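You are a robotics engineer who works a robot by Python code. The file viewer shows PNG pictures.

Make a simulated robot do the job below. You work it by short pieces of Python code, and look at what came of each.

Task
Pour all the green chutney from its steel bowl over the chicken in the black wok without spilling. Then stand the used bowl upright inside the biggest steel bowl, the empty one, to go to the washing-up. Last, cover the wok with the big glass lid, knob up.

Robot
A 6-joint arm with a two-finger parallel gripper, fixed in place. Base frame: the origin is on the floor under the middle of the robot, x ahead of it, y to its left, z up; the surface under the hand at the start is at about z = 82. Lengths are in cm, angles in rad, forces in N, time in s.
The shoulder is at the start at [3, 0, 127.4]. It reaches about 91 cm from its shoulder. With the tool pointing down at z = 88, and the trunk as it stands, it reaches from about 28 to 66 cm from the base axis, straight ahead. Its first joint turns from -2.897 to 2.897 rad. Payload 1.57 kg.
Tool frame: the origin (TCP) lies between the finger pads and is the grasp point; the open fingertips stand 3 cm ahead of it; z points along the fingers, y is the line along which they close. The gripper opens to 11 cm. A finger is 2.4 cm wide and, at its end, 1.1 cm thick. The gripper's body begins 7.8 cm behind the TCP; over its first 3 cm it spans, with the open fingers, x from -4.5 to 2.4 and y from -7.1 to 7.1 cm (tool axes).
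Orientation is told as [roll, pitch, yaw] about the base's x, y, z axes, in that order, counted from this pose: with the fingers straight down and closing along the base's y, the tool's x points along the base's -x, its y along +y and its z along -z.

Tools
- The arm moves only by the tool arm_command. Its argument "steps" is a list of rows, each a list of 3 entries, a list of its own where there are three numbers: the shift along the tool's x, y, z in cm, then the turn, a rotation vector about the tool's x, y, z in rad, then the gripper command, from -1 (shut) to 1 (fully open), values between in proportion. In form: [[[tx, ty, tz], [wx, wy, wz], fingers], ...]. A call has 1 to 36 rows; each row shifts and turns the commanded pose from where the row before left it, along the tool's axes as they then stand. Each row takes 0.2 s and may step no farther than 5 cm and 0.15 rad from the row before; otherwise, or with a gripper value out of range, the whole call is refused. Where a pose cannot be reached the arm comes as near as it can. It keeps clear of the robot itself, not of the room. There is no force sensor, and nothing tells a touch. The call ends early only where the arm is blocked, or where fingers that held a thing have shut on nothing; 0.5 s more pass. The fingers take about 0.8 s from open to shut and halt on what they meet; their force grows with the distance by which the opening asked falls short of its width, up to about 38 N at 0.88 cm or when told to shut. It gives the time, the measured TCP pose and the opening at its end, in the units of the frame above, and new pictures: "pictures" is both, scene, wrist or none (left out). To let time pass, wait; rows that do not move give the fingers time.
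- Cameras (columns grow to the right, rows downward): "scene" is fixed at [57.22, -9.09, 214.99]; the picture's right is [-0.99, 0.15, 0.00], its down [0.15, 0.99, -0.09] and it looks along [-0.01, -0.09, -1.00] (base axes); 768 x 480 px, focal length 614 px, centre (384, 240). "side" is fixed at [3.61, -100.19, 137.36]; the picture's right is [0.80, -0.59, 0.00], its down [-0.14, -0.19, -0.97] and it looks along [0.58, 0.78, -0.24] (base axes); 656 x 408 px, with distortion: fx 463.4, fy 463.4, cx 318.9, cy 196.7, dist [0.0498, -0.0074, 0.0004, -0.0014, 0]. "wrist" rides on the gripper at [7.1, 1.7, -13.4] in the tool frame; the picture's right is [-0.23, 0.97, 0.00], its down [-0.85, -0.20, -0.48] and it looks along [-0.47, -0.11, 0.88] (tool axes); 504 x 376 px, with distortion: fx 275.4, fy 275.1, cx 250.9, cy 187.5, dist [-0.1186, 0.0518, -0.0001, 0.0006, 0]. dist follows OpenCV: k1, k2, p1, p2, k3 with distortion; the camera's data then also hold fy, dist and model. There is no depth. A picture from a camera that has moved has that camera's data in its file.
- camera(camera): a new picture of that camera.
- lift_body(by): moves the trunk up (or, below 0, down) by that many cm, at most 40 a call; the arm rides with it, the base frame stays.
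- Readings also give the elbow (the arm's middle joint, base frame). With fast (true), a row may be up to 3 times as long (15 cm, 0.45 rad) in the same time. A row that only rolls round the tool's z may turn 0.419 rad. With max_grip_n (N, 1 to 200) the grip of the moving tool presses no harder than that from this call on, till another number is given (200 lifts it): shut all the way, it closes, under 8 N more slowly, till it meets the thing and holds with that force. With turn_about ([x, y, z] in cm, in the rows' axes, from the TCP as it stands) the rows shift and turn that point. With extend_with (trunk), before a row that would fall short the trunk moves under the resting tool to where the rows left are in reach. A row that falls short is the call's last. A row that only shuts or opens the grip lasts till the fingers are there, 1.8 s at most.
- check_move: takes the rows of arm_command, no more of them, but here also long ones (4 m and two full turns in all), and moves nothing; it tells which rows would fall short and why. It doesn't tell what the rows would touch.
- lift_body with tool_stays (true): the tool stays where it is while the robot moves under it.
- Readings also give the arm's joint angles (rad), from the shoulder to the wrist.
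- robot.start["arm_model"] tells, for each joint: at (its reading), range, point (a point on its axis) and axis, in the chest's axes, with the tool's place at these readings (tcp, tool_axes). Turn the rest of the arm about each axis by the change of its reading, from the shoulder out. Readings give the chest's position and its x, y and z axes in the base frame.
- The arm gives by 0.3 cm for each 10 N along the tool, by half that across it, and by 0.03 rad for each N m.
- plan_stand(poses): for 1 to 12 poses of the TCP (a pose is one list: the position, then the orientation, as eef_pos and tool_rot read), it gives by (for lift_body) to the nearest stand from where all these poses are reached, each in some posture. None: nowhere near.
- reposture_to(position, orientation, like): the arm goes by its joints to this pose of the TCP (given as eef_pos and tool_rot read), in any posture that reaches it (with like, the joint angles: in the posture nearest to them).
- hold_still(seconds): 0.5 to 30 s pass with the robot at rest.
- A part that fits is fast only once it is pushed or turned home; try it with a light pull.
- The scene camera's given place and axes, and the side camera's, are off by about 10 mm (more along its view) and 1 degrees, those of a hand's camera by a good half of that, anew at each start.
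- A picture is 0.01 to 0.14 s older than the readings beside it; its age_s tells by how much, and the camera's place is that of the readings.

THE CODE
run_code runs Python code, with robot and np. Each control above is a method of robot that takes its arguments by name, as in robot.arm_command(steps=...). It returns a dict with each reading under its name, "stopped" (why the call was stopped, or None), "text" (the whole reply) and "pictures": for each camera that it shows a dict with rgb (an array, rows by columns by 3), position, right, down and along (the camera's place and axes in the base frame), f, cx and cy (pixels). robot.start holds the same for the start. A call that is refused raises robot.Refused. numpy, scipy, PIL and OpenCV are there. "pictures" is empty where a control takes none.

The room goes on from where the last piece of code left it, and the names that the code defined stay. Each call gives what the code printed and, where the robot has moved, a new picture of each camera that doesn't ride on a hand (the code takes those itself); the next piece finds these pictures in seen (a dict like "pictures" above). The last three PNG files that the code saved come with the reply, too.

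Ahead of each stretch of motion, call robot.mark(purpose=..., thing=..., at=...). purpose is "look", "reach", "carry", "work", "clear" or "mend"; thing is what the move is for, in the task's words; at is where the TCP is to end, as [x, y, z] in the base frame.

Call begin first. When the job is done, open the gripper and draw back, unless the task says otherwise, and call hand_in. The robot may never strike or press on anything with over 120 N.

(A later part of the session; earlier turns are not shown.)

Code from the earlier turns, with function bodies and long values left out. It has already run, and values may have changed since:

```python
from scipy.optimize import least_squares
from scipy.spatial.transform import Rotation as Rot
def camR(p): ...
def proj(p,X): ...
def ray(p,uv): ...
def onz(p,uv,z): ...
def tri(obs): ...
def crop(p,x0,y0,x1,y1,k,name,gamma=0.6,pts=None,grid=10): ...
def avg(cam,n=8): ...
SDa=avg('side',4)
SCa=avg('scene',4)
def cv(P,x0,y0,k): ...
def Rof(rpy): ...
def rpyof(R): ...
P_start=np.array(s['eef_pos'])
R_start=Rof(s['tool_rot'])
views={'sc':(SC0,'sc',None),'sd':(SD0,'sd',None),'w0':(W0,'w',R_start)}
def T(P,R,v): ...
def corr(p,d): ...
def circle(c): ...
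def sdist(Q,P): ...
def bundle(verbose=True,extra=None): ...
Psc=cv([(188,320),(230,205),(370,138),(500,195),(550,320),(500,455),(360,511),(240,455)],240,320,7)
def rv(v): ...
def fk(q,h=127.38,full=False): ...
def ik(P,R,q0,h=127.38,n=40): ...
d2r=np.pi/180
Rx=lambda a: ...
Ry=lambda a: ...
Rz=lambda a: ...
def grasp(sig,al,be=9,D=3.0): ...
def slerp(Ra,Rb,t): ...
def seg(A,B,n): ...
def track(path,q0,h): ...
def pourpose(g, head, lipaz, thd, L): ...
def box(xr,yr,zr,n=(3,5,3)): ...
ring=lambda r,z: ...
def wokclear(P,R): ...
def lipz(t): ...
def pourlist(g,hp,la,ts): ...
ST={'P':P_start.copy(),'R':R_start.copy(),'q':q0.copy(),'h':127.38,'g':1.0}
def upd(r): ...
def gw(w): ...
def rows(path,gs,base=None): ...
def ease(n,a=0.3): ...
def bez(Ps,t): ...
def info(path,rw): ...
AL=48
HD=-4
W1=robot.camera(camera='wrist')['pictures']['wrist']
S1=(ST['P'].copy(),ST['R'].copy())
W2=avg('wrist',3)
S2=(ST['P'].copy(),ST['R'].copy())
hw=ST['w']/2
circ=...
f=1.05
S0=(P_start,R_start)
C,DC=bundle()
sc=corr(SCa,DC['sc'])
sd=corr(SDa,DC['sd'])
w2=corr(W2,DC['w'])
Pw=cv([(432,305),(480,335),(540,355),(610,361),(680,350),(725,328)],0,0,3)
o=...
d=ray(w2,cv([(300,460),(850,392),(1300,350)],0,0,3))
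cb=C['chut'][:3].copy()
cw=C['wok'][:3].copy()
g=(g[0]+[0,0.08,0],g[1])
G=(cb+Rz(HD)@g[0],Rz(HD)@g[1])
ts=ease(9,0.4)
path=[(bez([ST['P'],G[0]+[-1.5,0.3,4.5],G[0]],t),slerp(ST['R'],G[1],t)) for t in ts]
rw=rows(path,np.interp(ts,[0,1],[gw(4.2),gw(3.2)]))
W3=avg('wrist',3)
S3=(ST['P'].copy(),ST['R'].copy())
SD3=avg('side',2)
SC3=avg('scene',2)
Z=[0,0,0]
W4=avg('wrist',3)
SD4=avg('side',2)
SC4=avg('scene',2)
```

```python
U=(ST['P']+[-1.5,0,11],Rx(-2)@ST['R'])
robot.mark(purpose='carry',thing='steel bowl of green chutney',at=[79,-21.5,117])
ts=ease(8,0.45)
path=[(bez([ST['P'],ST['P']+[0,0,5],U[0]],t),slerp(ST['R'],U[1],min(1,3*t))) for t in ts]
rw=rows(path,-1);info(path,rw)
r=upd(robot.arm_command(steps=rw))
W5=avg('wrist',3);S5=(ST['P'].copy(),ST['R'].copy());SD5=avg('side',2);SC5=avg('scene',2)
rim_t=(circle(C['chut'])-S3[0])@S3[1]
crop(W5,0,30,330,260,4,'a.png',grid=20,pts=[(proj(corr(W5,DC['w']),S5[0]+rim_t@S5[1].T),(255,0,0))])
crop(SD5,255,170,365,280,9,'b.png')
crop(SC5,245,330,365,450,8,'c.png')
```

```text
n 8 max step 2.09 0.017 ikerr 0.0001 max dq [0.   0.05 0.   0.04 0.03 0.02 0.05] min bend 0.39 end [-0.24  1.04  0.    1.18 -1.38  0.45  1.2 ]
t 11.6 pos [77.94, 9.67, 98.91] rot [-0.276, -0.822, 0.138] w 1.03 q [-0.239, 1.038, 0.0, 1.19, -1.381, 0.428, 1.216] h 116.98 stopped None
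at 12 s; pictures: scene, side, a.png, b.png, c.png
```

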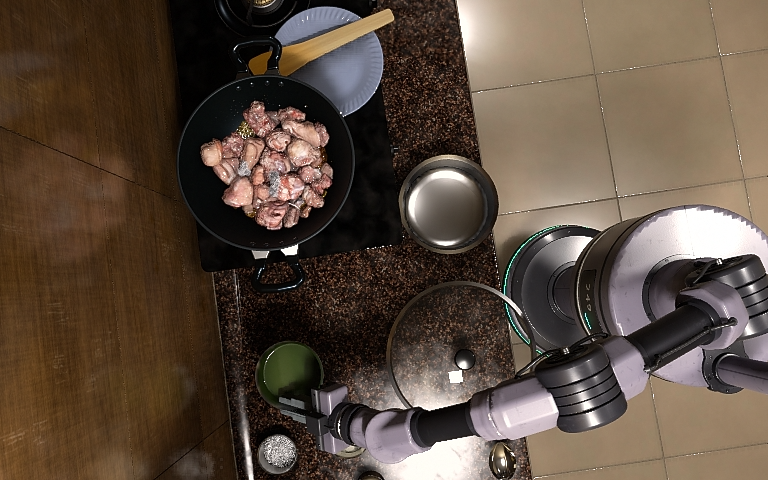

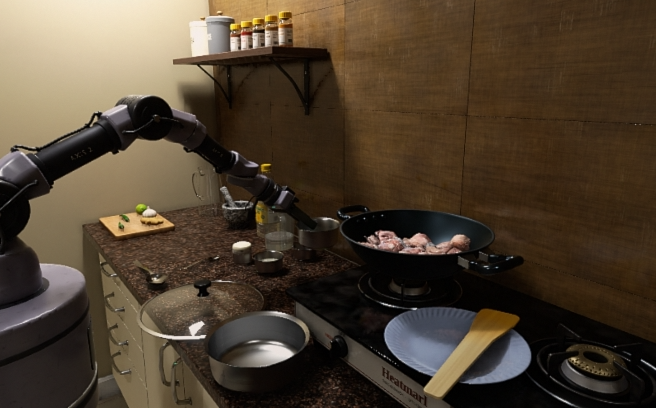

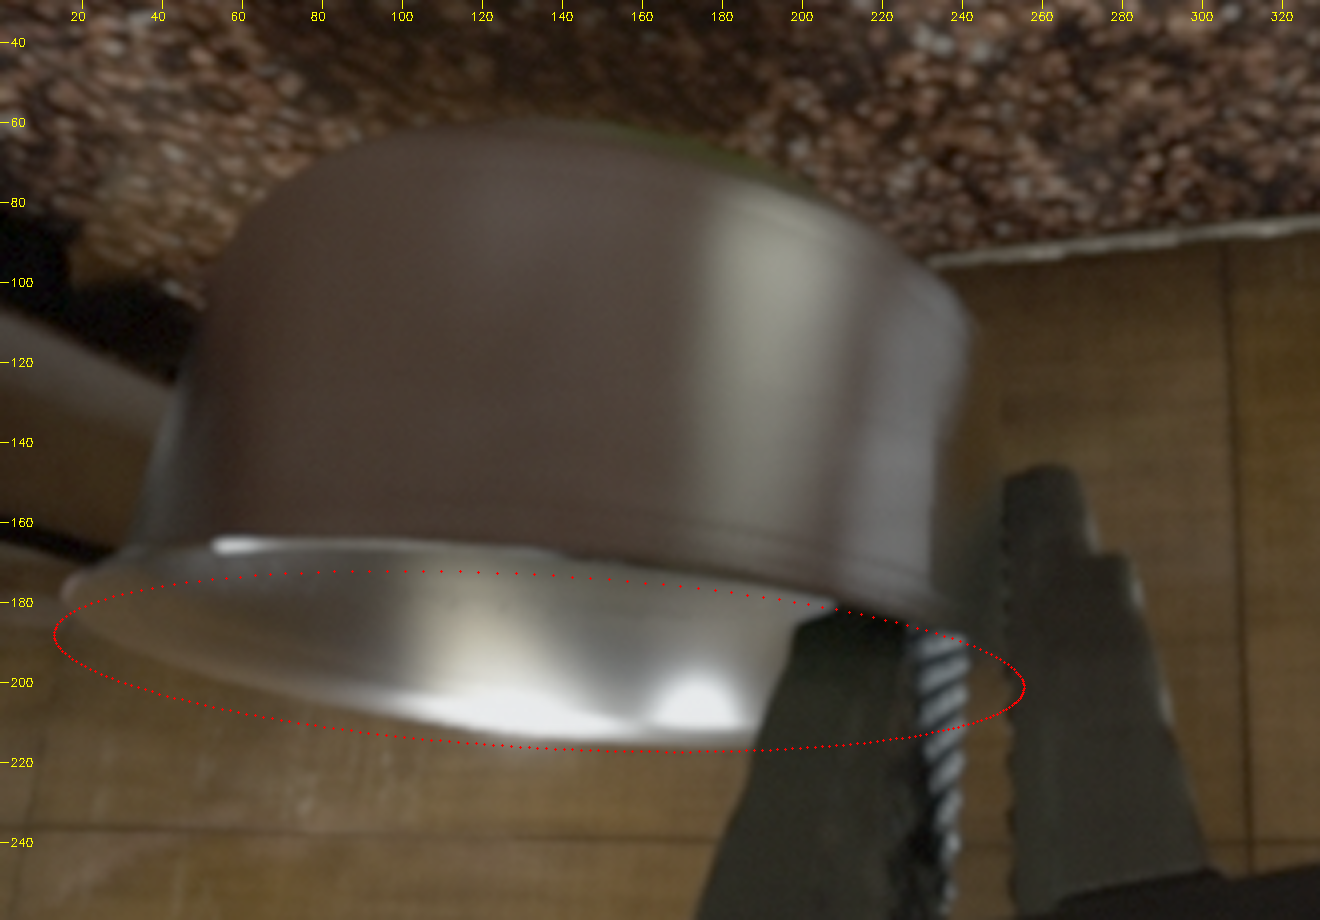

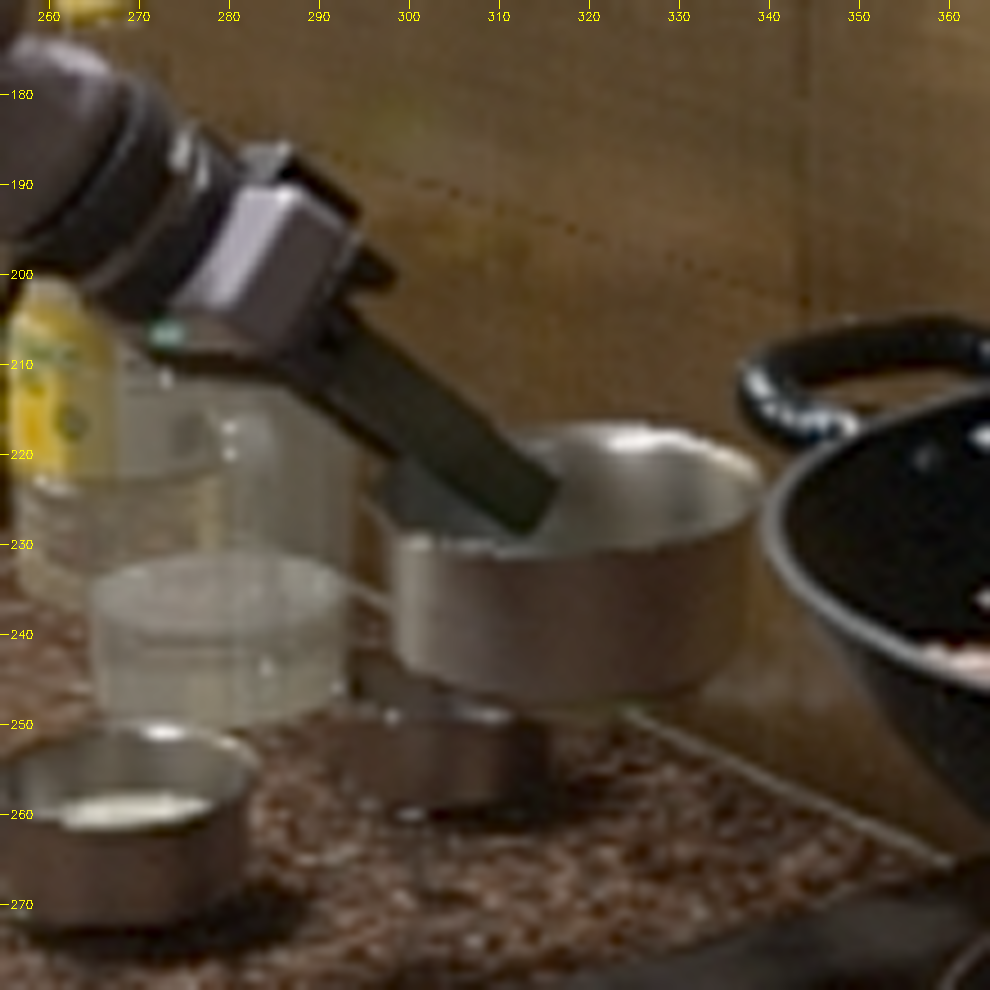

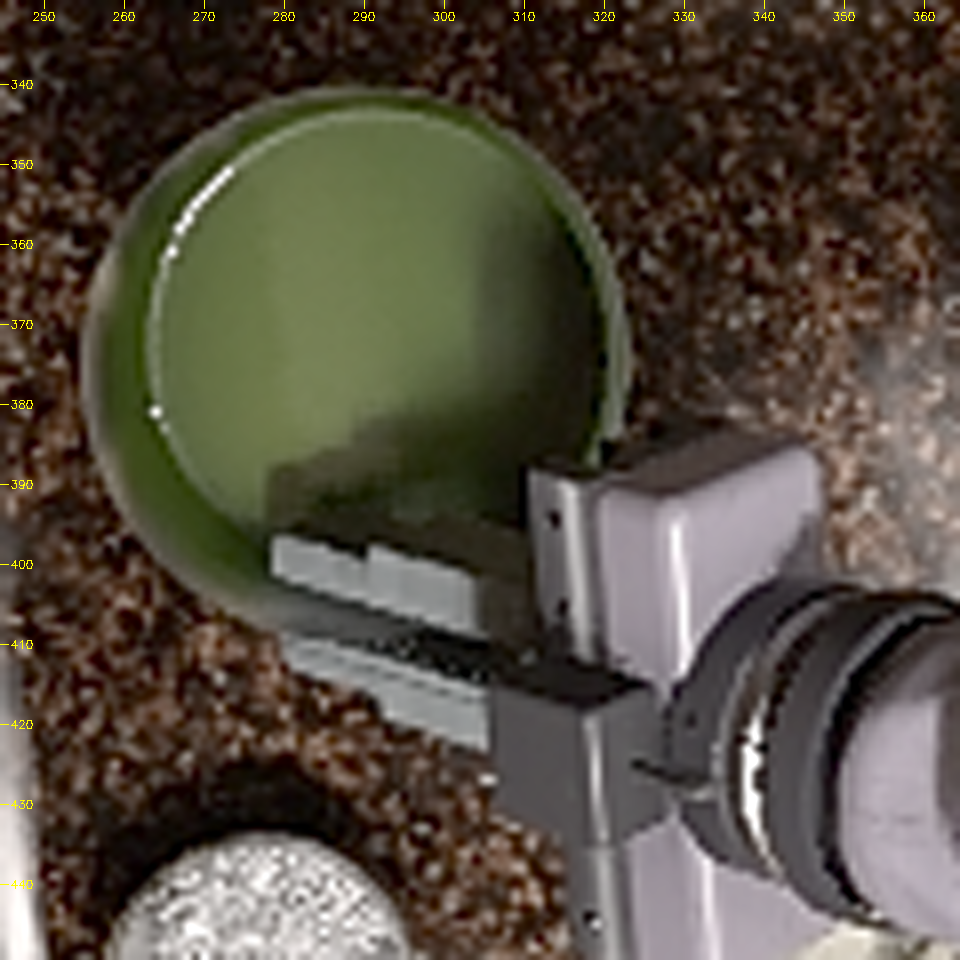

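```python
RB=6.39
def tcircle(x,r,dz=0): return x[:3]+circle([0,0,dz,r])@rv([x[3],x[4],0]).T
def fitbowl(obs,x0,r=RB):
    o=least_squares(lambda x:np.concatenate([sdist(proj(c,tcircle(x,r)),P)*w for c,P,w in obs]),x0);print('fit',np.round(o.x[:3],2),np.round(o.x[3:]/d2r,1),'rms',np.sqrt(np.mean(o.fun**2)).round(2));return o.x
xb=fitbowl([(corr(W5,DC['w']),cv([(61,593),(90,565),(220,539),(400,538),(600,558),(830,598),(110,635),(250,688),(400,720),(600,742),(740,745)],0,30,4),.7),
(sd,cv([(372,488),(400,530),(500,553),(620,553),(720,532),(763,490),(730,452),(620,424)],255,170,9),1),
(sc,cv([(81,360),(120,222),(220,125),(360,86),(490,122),(590,215),(632,360),(120,505),(220,603)],245,330,8),1)],np.r_[78,3.7,99,0,0])
Rb=rv([xb[3],xb[4],0])@Rz(HD)
g=(Rb.T@(S5[0]-xb[:3]),Rb.T@S5[1]);print(g[0])
def bowlof(P,R): Rb=R@g[1].T; return P-Rb@g[0],Rb
def toolof(c,Rb): return c+Rb@g[0],Rb@g[1]
BOWL=np.r_[ring(6.4,0),ring(5.7,-3),ring(5.4,-5.4),ring(4.6,-6)]
def bowlclear(P,R):
    c,Rb=bowlof(P,R);X=c+BOWL@Rb.T; r=np.linalg.norm(X[:,:2]-cw[:2],axis=1)
    d1=np.hypot(r-15.8,X[:,2]-108); d3=np.where(r<16,X[:,2]-106,99)
    dx=np.maximum(np.abs(X[:,0]-cw[0])-5.5,0);dy=np.maximum(np.abs(np.abs(X[:,1]-cw[1])-20)-4,0)
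    d2=np.sqrt(dx**2+dy**2+np.maximum(np.abs(X[:,2]-107.3)-1.2,0)**2)
    return min(d1.min(),d2.min(),d3.min())
tgt=np.array([73.5,-34.0])
def lipz(t): return np.interp(t,[0,38,75,100,130],[117.5,113,111,111,112.5])
for hp,lam in ((-31,83),(-28,85),(-33,82),(-30,85),(-32,85),(-27,88)):
    pp=pourlist(g,hp,hp-lam,np.linspace(0,120,13))
    rs=[np.linalg.norm(P-24.3*R[:,2]-[3,0,ST['h']]) for P,R in pp]
    print(hp,lam,np.round(rs,1),'\n   hand',np.round([wokclear(*p) for p in pp],1),'\n   bowl',np.round([bowlclear(*p) for p in pp],1))
```

```text
fit [78.03  3.72 99.19] [ 0.9 -1.5] rms 0.39
[-0.51082626  5.92384505 -0.36278143]
-31 83 [65.6 65.3 65.  64.6 64.3 64.2 64.2 64.2 64.4 64.7 65.1 65.6 66. ] 
   hand [ 9.  11.  12.9 12.9 12.4 12.3 12.  11.3 10.6  9.9  8.6  7.1  5.1] 
   bowl [4.3 4.5 4.1 3.6 3.4 3.6 4.  4.3 5.  5.  5.  5.5 6. ]
-28 85 [64.7 64.5 64.2 64.  63.7 63.7 63.8 63.9 64.2 64.6 65.1 65.5 66. ] 
   hand [ 9.2 11.1 13.  12.8 12.3 12.2 11.8 11.  10.3  9.6  8.5  6.9  4.9] 
   bowl [4.3 4.4 4.1 3.6 3.4 3.6 3.9 4.3 5.  5.  5.  5.5 6. ]
-33 82 [66.3 65.9 65.5 65.1 64.7 64.5 64.3 64.3 64.4 64.7 65.  65.4 65.8] 
   hand [ 9.  11.  12.8 12.9 12.5 12.4 12.1 11.4 10.7 10.1  8.7  7.2  5.2] 
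   bowl [4.4 4.5 4.1 3.6 3.4 3.6 4.  4.4 5.  5.  5.  5.5 6. ]
-30 85 [65.5 65.1 64.7 64.3 63.9 63.7 63.6 63.5 63.7 63.9 64.3 64.7 65.1] 
   hand [ 9.  11.  12.8 12.7 12.3 12.1 11.8 11.  10.3  9.6  8.5  6.9  4.9] 
   bowl [4.4 4.5 4.1 3.6 3.4 3.6 3.9 4.3 5.  5.  5.  5.5 6. ]
-32 85 [66.2 65.8 65.2 64.6 64.1 63.7 63.4 63.2 63.2 63.3 63.5 63.8 64.1] 
   hand [ 8.9 10.9 12.6 12.7 12.2 12.1 11.7 11.  10.3  9.6  8.5  6.9  4.9] 
   bowl [4.4 4.6 4.1 3.6 3.4 3.6 3.9 4.3 5.  5.  5.  5.5 6. ]
-27 88 [64.7 64.4 64.  63.6 63.2 63.  62.9 62.9 63.  63.3 63.6 64.  64.4] 
   hand [ 9.2 11.  12.7 12.5 12.  11.8 11.4 10.6  9.9  9.2  8.4  6.6  4.6] 
   bowl [4.4 4.5 4.1 3.6 3.4 3.6 3.9 4.3 4.9 4.9 4.9 5.4 6. ]
at 12 s; pictures: none, as the robot has not moved
```

```python
HP,LA=-28,-115; tgt=np.array([74.0,-34.3])
p0=pourlist(g,HP,LA,[0])[0]; c1,Rb1=bowlof(*p0); c0,Rb0=bowlof(ST['P'],ST['R'])
ts=ease(17,0.35)
path=[toolof(bez([c0,c0+[-1,0.5,19],[76,0,121],c1],t),slerp(slerp(Rb0,Rz(HD),min(1,4*t)),Rb1,t**2.2)) for t in ts]
rw=rows(path,-1);Q=info(path,rw)
print(np.round([bowlclear(*p) for p in path],1),np.round([wokclear(*p) for p in path],1))
print(np.round([np.linalg.norm(r[0]) for r in rw],1))
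# even out the pace by arc length
def byarc(fn,n,a=0.35,wr=25):
    u=np.linspace(0,1,201);ps=[fn(t) for t in u]
    L=np.r_[0,np.cumsum([np.hypot(np.linalg.norm(b[0]-a_[0]),wr*np.linalg.norm(Rot.from_matrix(a_[1].T@b[1]).as_rotvec())) for a_,b in zip(ps,ps[1:])])]
    tt=np.interp(ease(n,a)*L[-1],L,u);return [fn(t) for t in tt],tt
path,tt=byarc(lambda t:toolof(bez([c0,c0+[-1,0.5,19],[76,0,121],c1],t),slerp(slerp(Rb0,Rz(HD),min(1,4*t)),Rb1,t**2.2)),18)
rw=rows(path,-1);Q=info(path,rw)
print(np.round([np.linalg.norm(r[0]) for r in rw],1))
print(robot.check_move(steps=rows(path+pourlist(g,HP,LA,np.linspace(8,120,15)),-1))['text'])
```

```text
n 17 max step 4.31 0.052 ikerr 0.0001 max dq [0.06 0.06 0.   0.11 0.1  0.06 0.14] min bend 0.43 end [ 0.17  1.05  0.    0.55 -0.76  0.97  0.17]
[10.5  9.6  8.7  8.2  7.9  7.7  6.9  5.7  4.7  4.   4.2  4.3  4.1  3.8  3.4  4.2  4.6] [14.8 14.9 14.9 15.  15.5 16.1 16.5 16.6 16.4 15.9 15.3 14.6 13.6 11.8 10.2  9.2  9. ]
[0.6 1.6 2.4 2.9 2.9 2.7 2.4 2.3 2.4 2.8 3.3 3.9 4.3 4.3 3.6 2.5 0.9]
n 18 max step 3.43 0.045 ikerr 0.0 max dq [0.05 0.05 0.   0.08 0.1  0.07 0.14] min bend 0.43 end [ 0.17  1.05  0.    0.55 -0.76  0.97  0.17]
[0.4 1.3 2.1 2.7 3.2 3.4 3.4 3.4 3.3 3.3 3.4 3.4 3.3 3.1 2.6 2.  1.2 0.4]
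every row is in reach
at 12 s; pictures: scene, side
```

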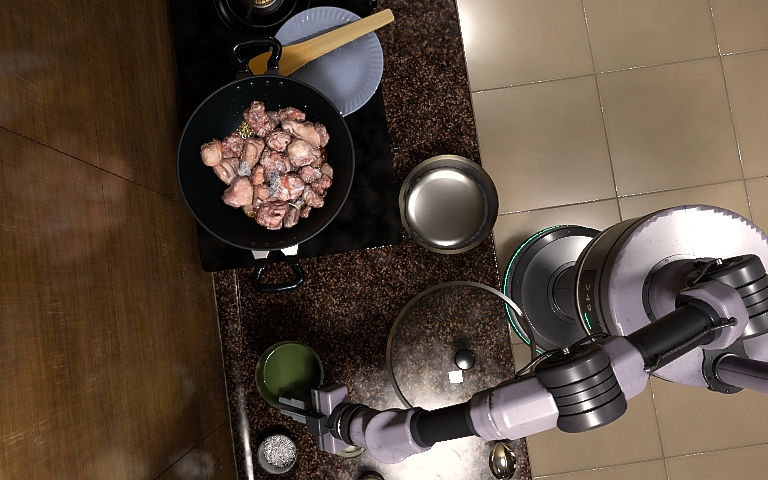

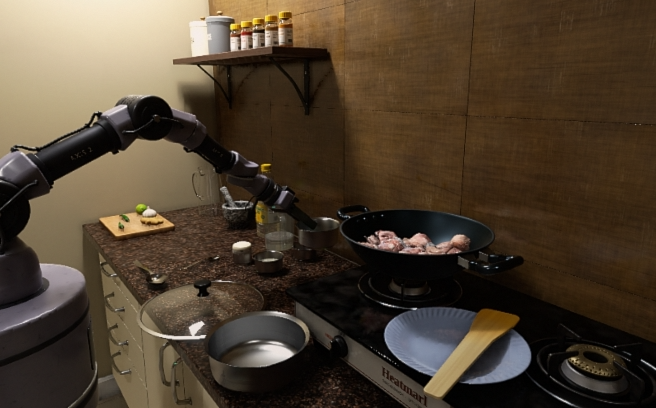

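```python
robot.mark(purpose='carry',thing='steel bowl of green chutney',at=path[-1][0].tolist())
r=upd(robot.arm_command(steps=rw))
def snap(n=2):
    global Wn,SDn,SCn
    Wn=corr(avg('wrist',n),DC['w']);SDn=corr(avg('side',n),DC['sd']);SCn=corr(avg('scene',n),DC['sc'])
def showpour():
    snap(1);c,Rb=bowlof(ST['P'],ST['R']);rim=c+circle([0,0,0,RB])[::4]@Rb.T
    print('bowl',np.round(c,1),'tilt',np.round(np.arccos(Rb[2,2])/d2r,1))
    crop(Wn,0,0,504,376,2,'a.png',grid=0,pts=[(proj(Wn,rim),(255,0,0))])
    crop(SDn,290,100,540,300,5,'b.png',grid=20,pts=[(proj(SDn,rim),(255,0,0))])
    crop(SCn,160,50,400,290,4,'c.png',grid=20,pts=[(proj(SCn,rim),(255,0,0))])
showpour()
```

```text
t 15.7 pos [79.52, -21.8, 117.17] rot [-0.299, -0.792, -0.27] w 1.03 q [0.166, 1.049, 0.0, 0.557, -0.77, 0.977, 0.175] h 116.98 stopped None
bowl [ 77.2 -27.3 117.6] tilt 0.3
at 16 s; pictures: scene, side, a.png, b.png, c.png
```

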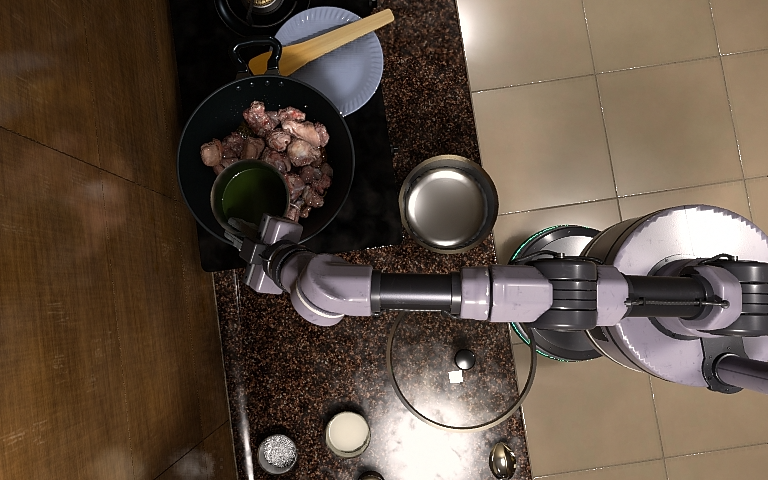

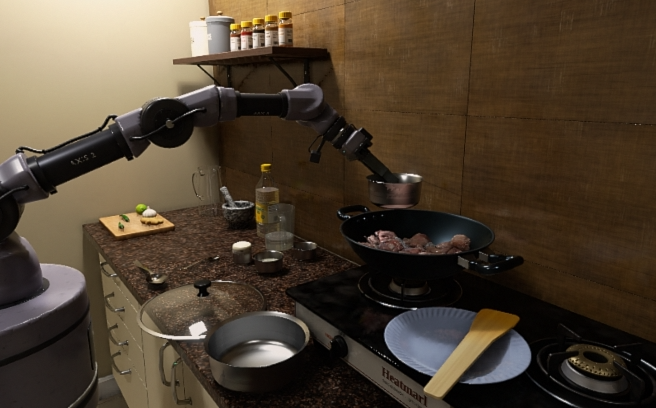

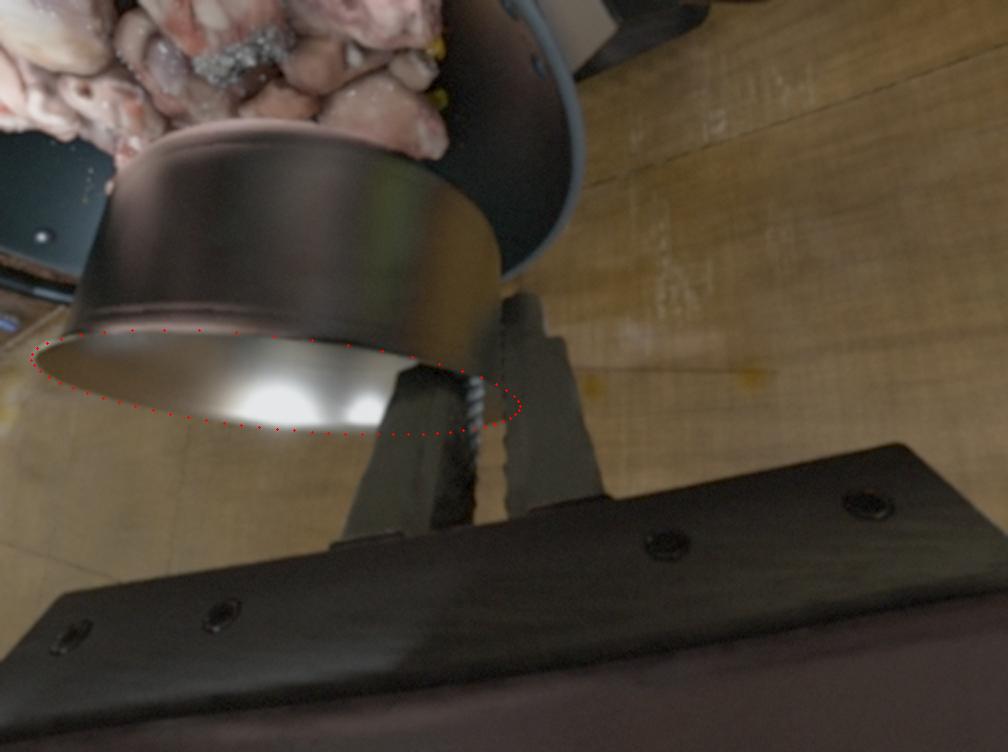

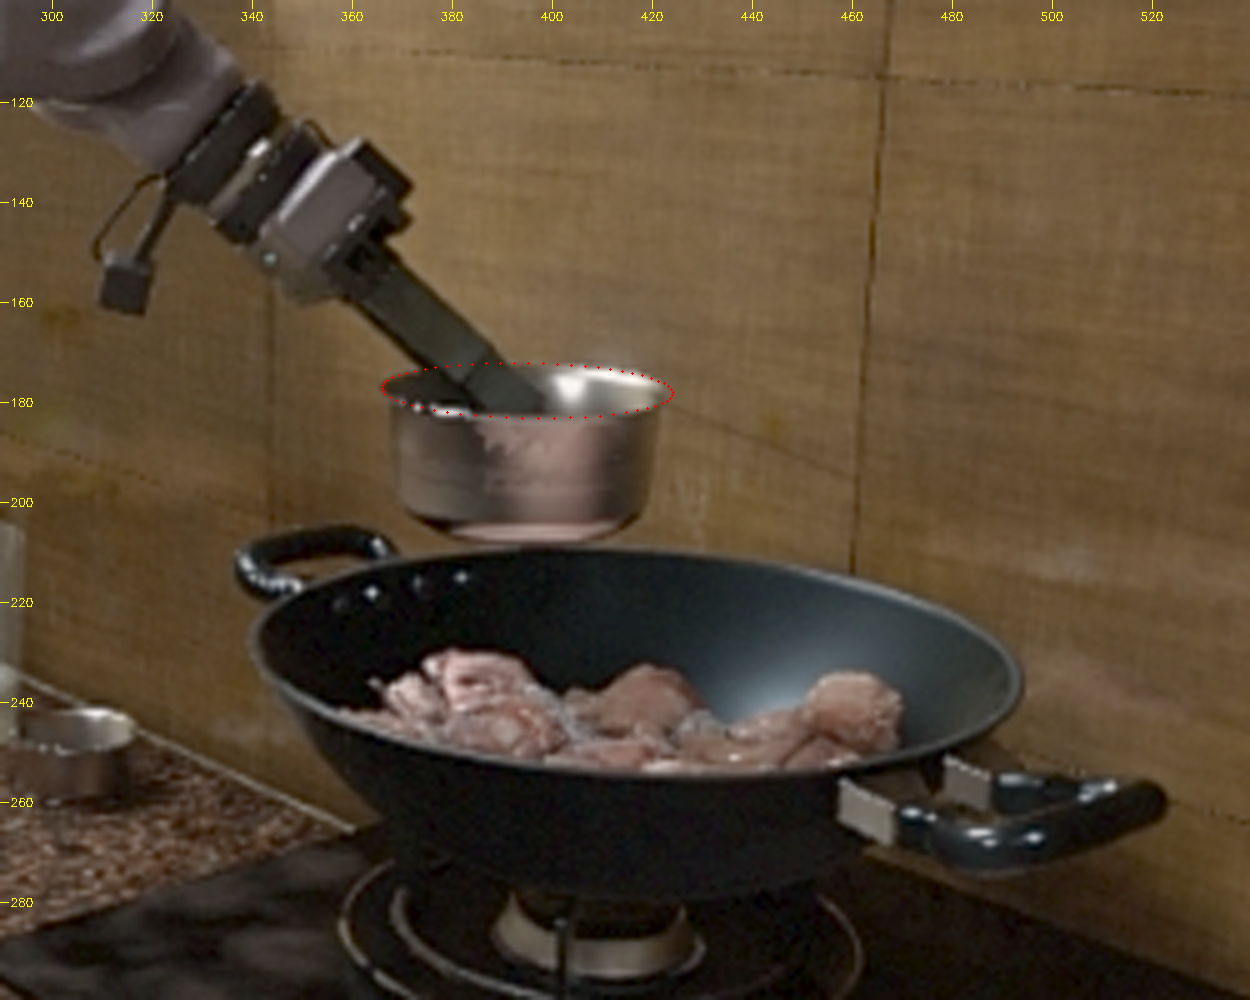

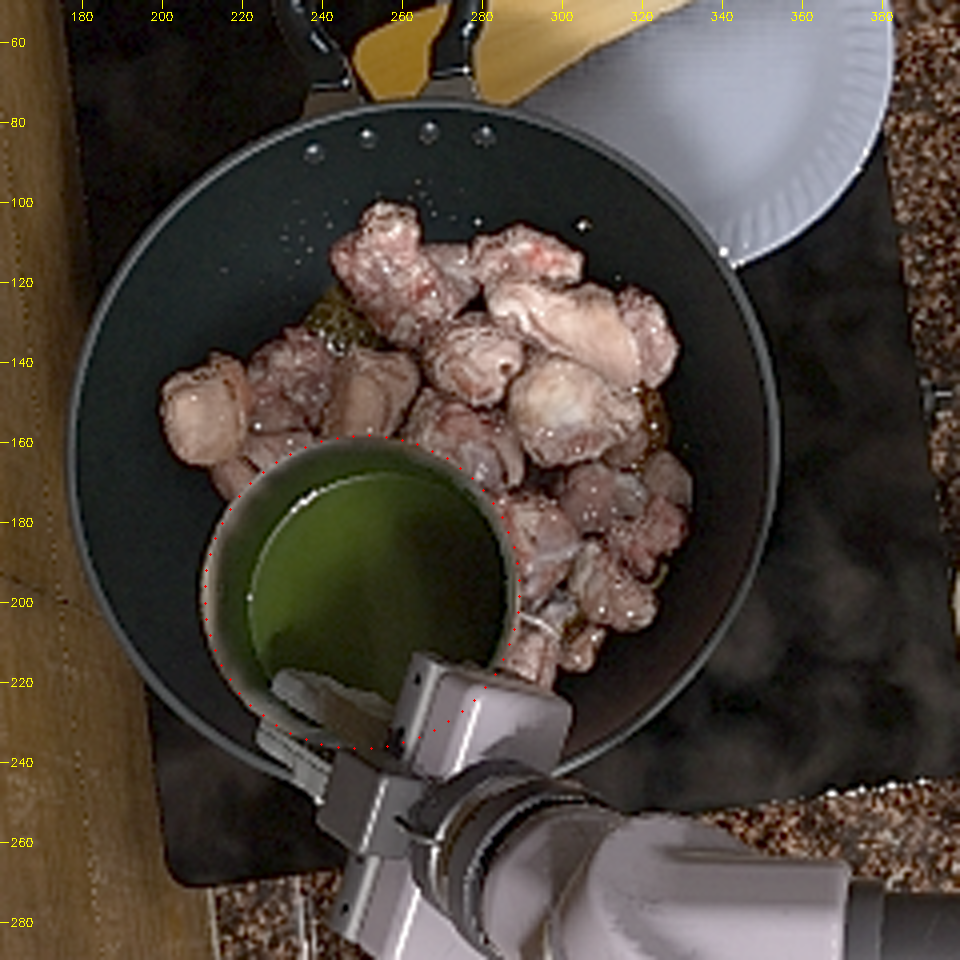

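```python
angs=np.r_[2,6,12,18,24,29,33,np.arange(36,70,2.5),70]
path=pourlist(g,HP,LA,angs);rw=rows(path,-1);info(path,rw)
robot.mark(purpose='work',thing='pour the green chutney over the chicken in the black wok',at=pourlist(g,HP,LA,[116])[0][0].tolist())
r=upd(robot.arm_command(steps=rw))
showpour()
```

```text
n 22 max step 0.66 0.105 ikerr 0.0 max dq [0.03 0.03 0.   0.03 0.16 0.05 0.05] min bend 0.76 end [ 0.59  0.95  0.    0.8   0.93  0.95 -0.51]
t 20.4 pos [76.22, -28.95, 122.75] rot [1.143, -0.369, -1.175] w 1.02 q [0.586, 0.939, 0.0, 0.813, 0.944, 0.946, -0.524] h 116.98 stopped None
bowl [ 75.4 -31.2 117.3] tilt 69.8
at 21 s; pictures: scene, side, a.png, b.png, c.png
```

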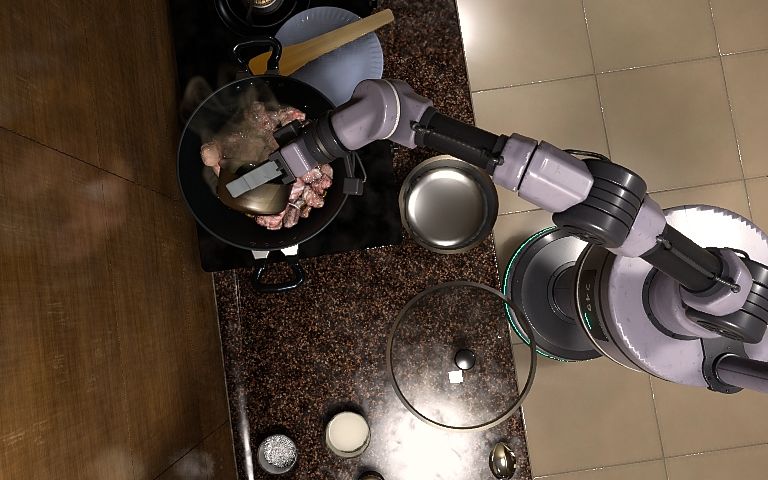

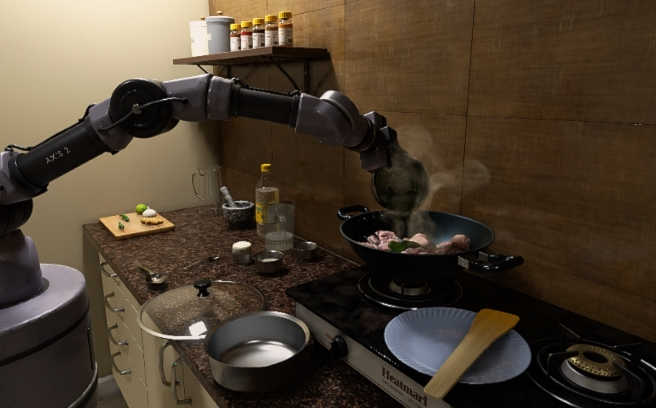

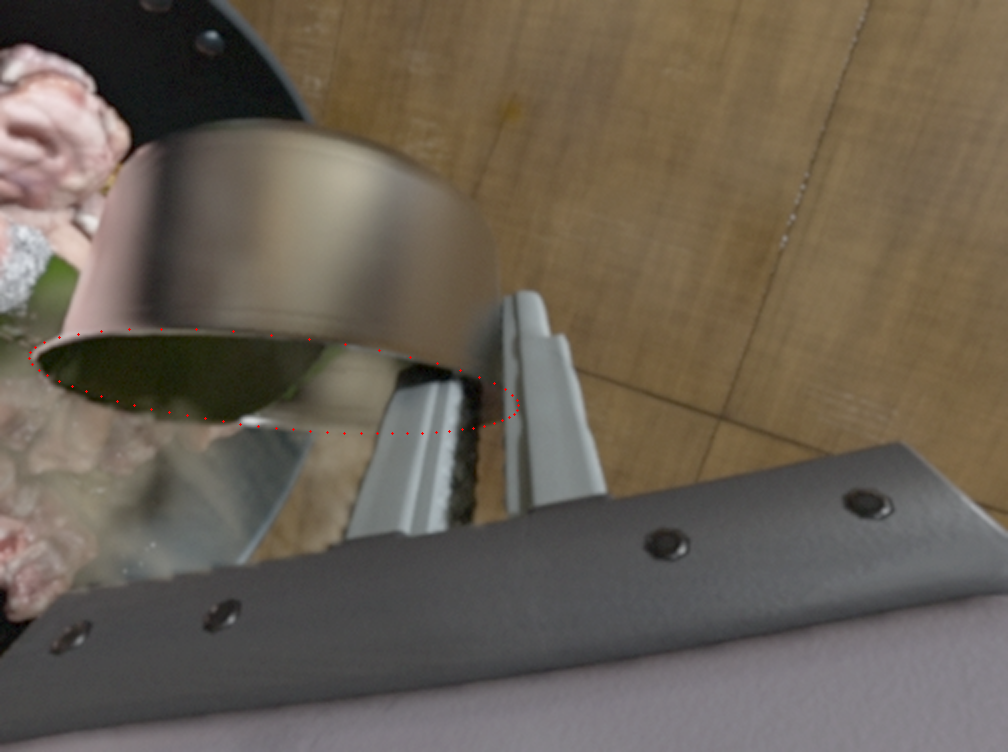

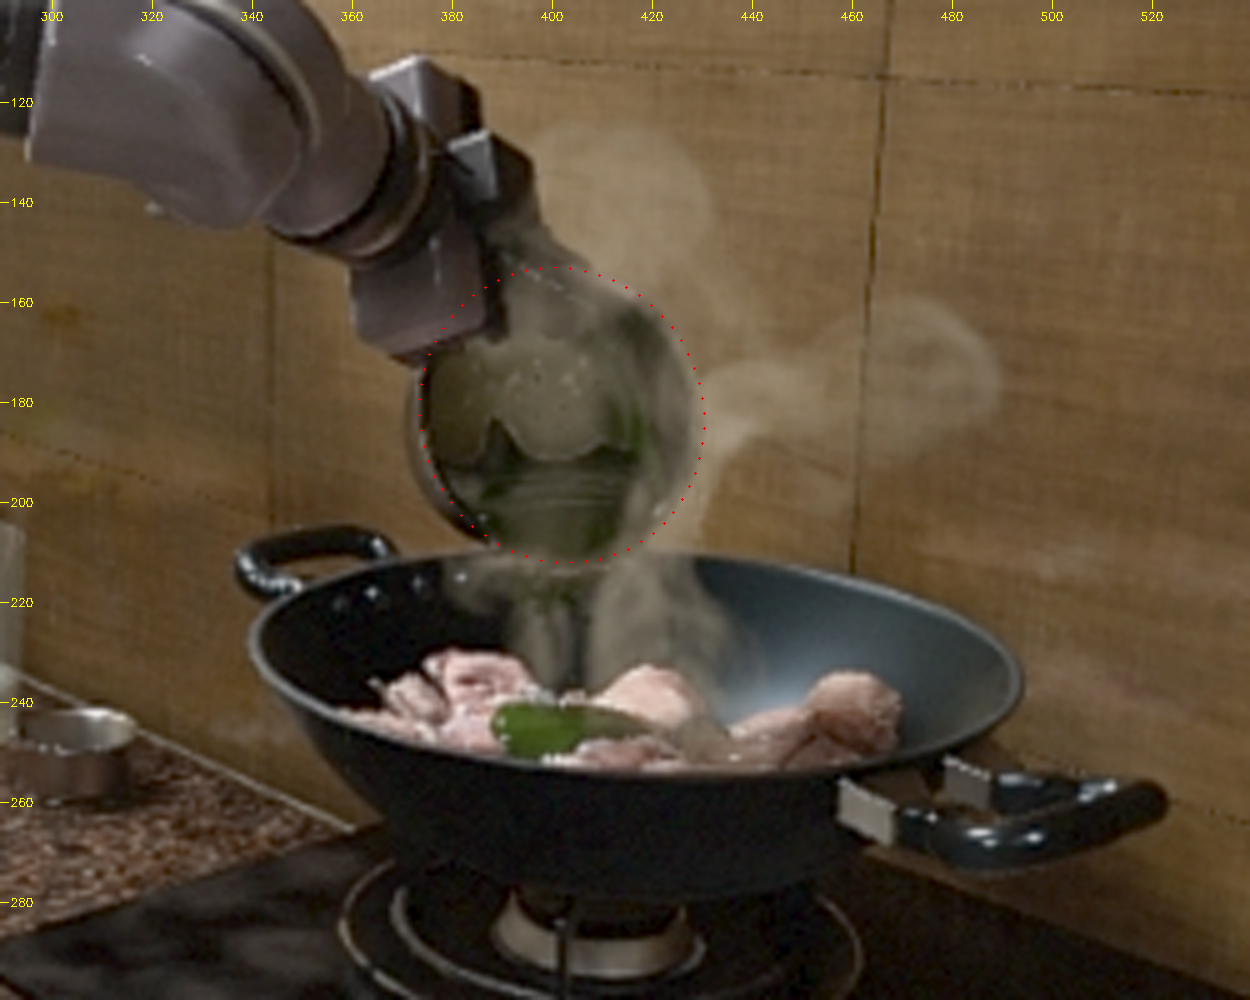

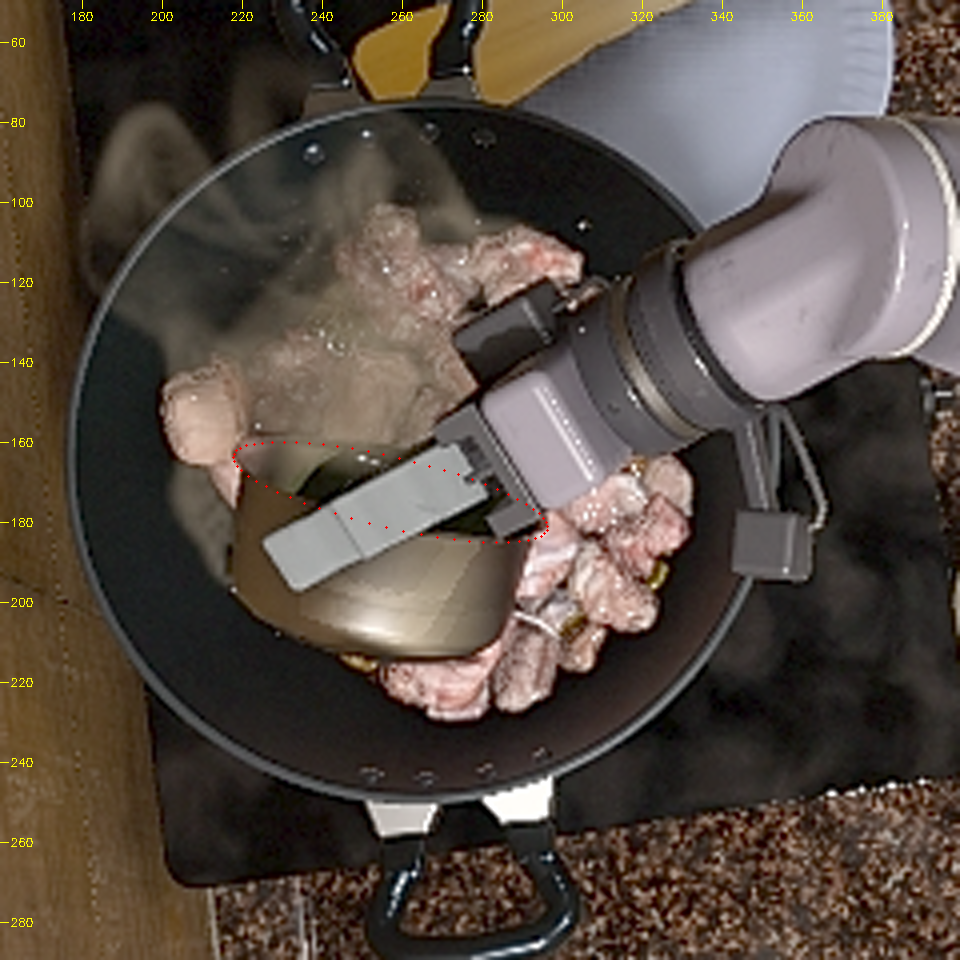

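```python
angs=70+48*ease(15,0.25)
path=pourlist(g,HP,LA,angs);rw=rows(path,-1);info(path,rw)
r=upd(robot.arm_command(steps=rw,pictures='wrist'))
fr=[robot.camera(camera='side')['pictures']['side']['rgb']]
r=upd(robot.hold_still(seconds=2.5))
showpour()
fr.append(SDn['rgb'])
crop({'rgb':np.concatenate([f_[130:270,340:470] for f_ in fr],1)},0,0,260,140,6,'b.png',grid=0)
```

```text
n 15 max step 0.88 0.068 ikerr 0.0001 max dq [0.02 0.03 0.   0.02 0.05 0.04 0.02] min bend 0.96 end [ 0.79  1.24  0.    0.62  1.49  1.4  -0.55]
t 27.6 pos [71.63, -38.81, 122.9] rot [1.741, 0.239, -1.22] w 1.0 q [0.787, 1.239, 0.0, 0.628, 1.492, 1.395, -0.555] h 116.98 stopped None
t 30.7 pos [71.64, -38.77, 122.87] rot [1.74, 0.237, -1.22] w 0.99 q [0.787, 1.239, 0.0, 0.63, 1.492, 1.395, -0.557] h 116.98 stopped None
bowl [ 72.9 -36.6 117.5] tilt 118.1
at 32 s; pictures: scene, side, a.png, c.png, b.png
```

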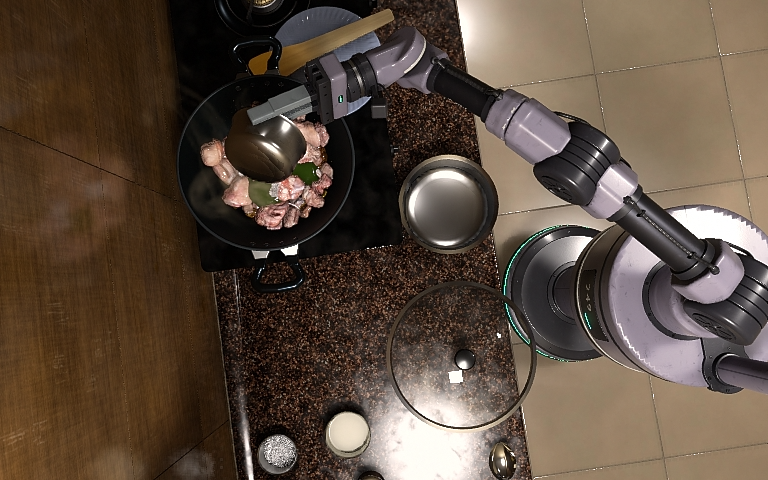

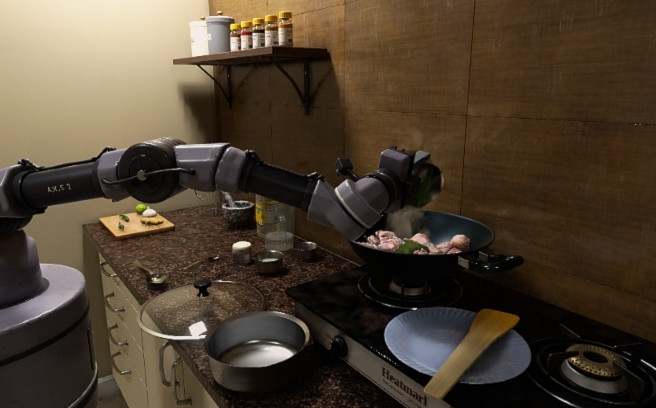

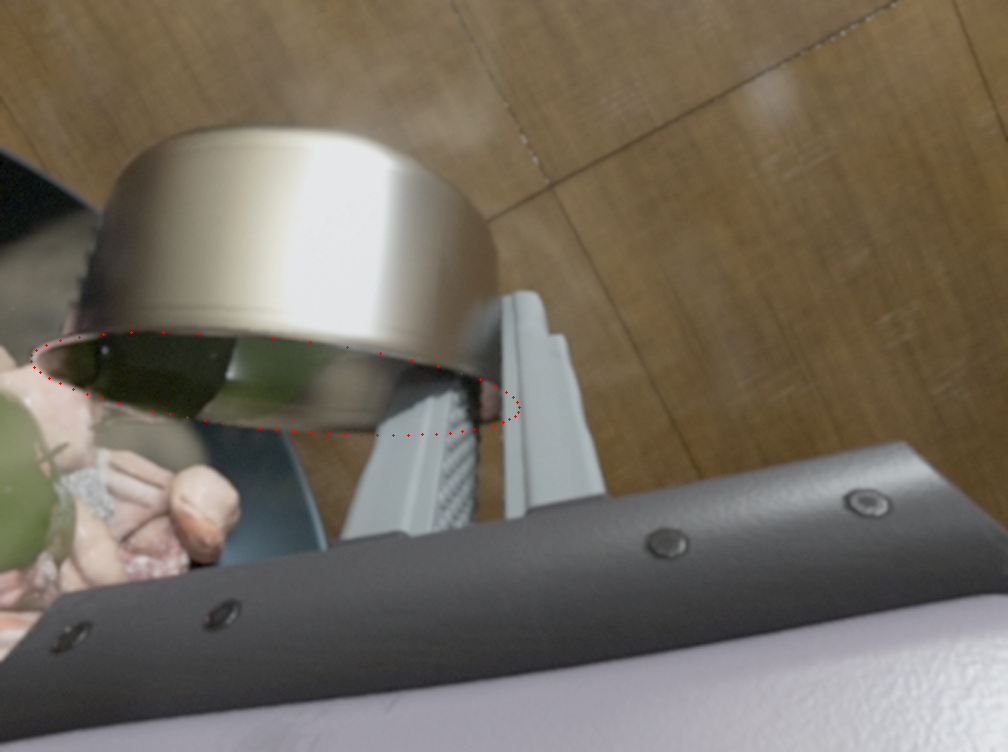

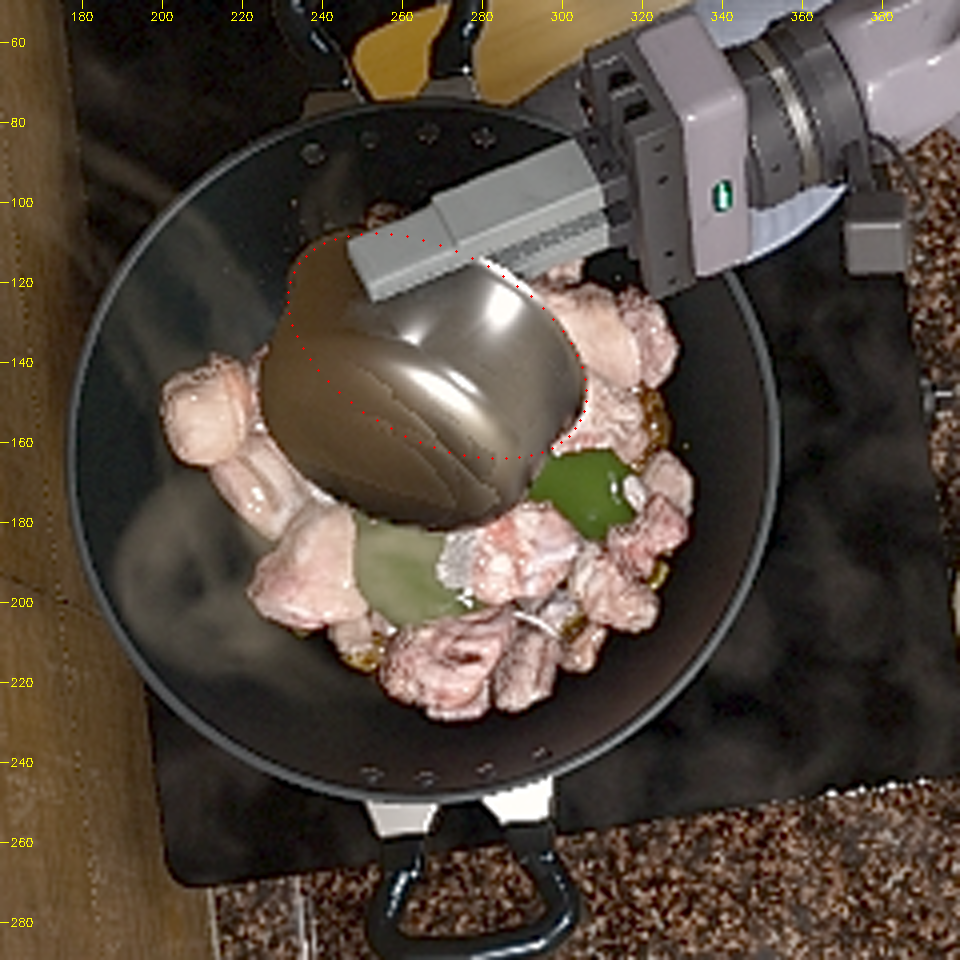

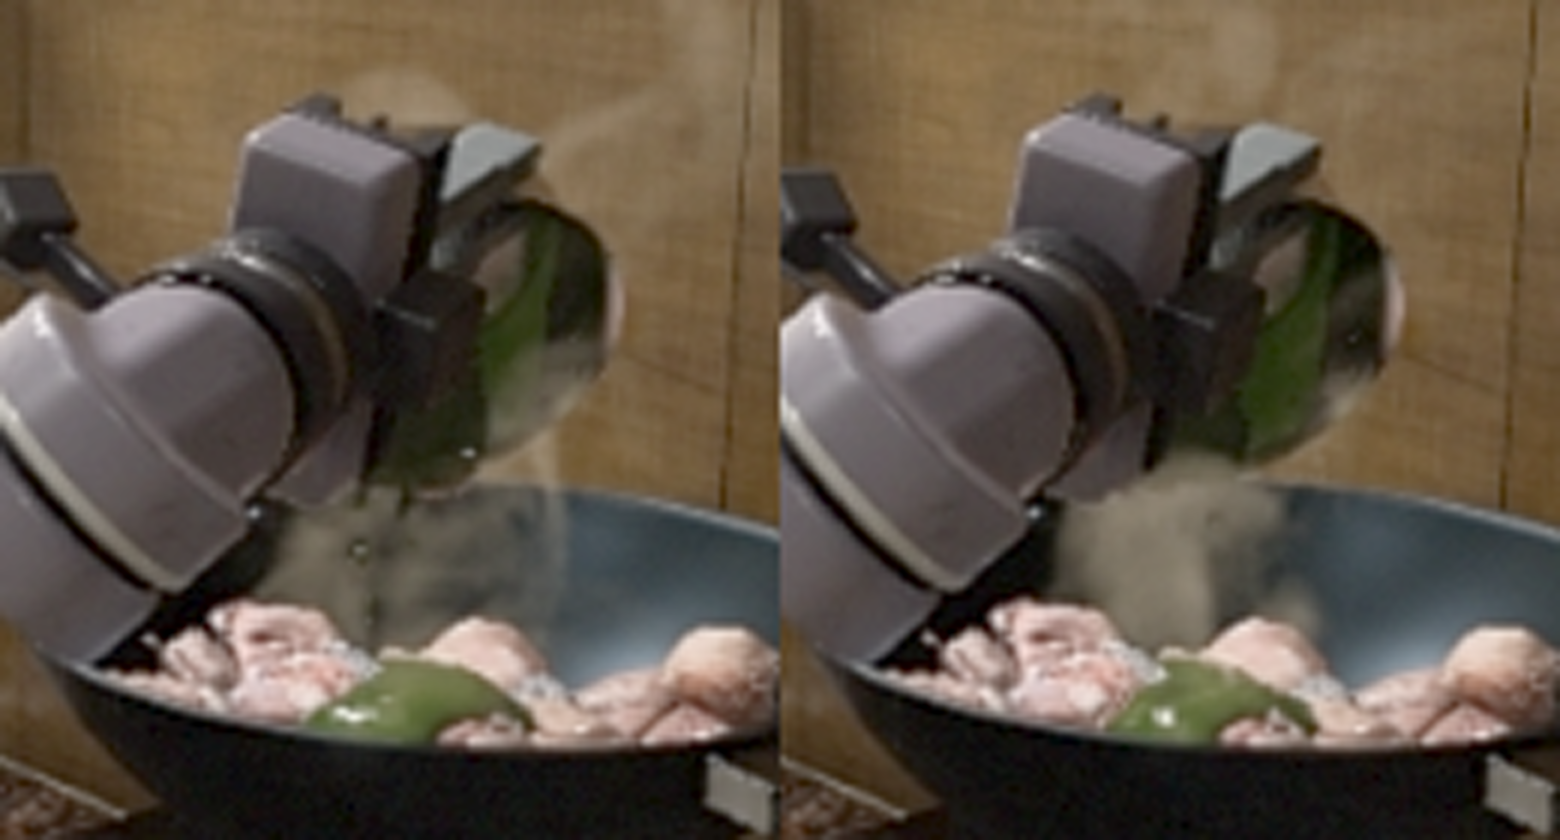

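```python
fr=[];fw=[]
for i in range(3):
    fr.append(robot.camera(camera='side')['pictures']['side']['rgb']);fw.append(robot.camera(camera='wrist')['pictures']['wrist']['rgb'])
    if i<2: r=upd(robot.hold_still(seconds=1.0))
crop({'rgb':np.concatenate([f_[150:260,375:455] for f_ in fr],1)},0,0,240,110,6,'b.png',grid=0,gamma=.5)
crop({'rgb':np.concatenate([f_[140:250,0:220] for f_ in fw],0)},0,0,220,330,4,'a.png',grid=0,gamma=.5)
```

```text
t 36.2 pos [71.64, -38.77, 122.87] rot [1.74, 0.237, -1.22] w 0.99 q [0.787, 1.239, 0.0, 0.63, 1.492, 1.395, -0.557] h 116.98 stopped None
t 37.8 pos [71.64, -38.77, 122.88] rot [1.74, 0.237, -1.22] w 0.99 q [0.787, 1.239, 0.0, 0.63, 1.492, 1.395, -0.557] h 116.98 stopped None
at 38 s; pictures: scene, side, b.png, a.png
```

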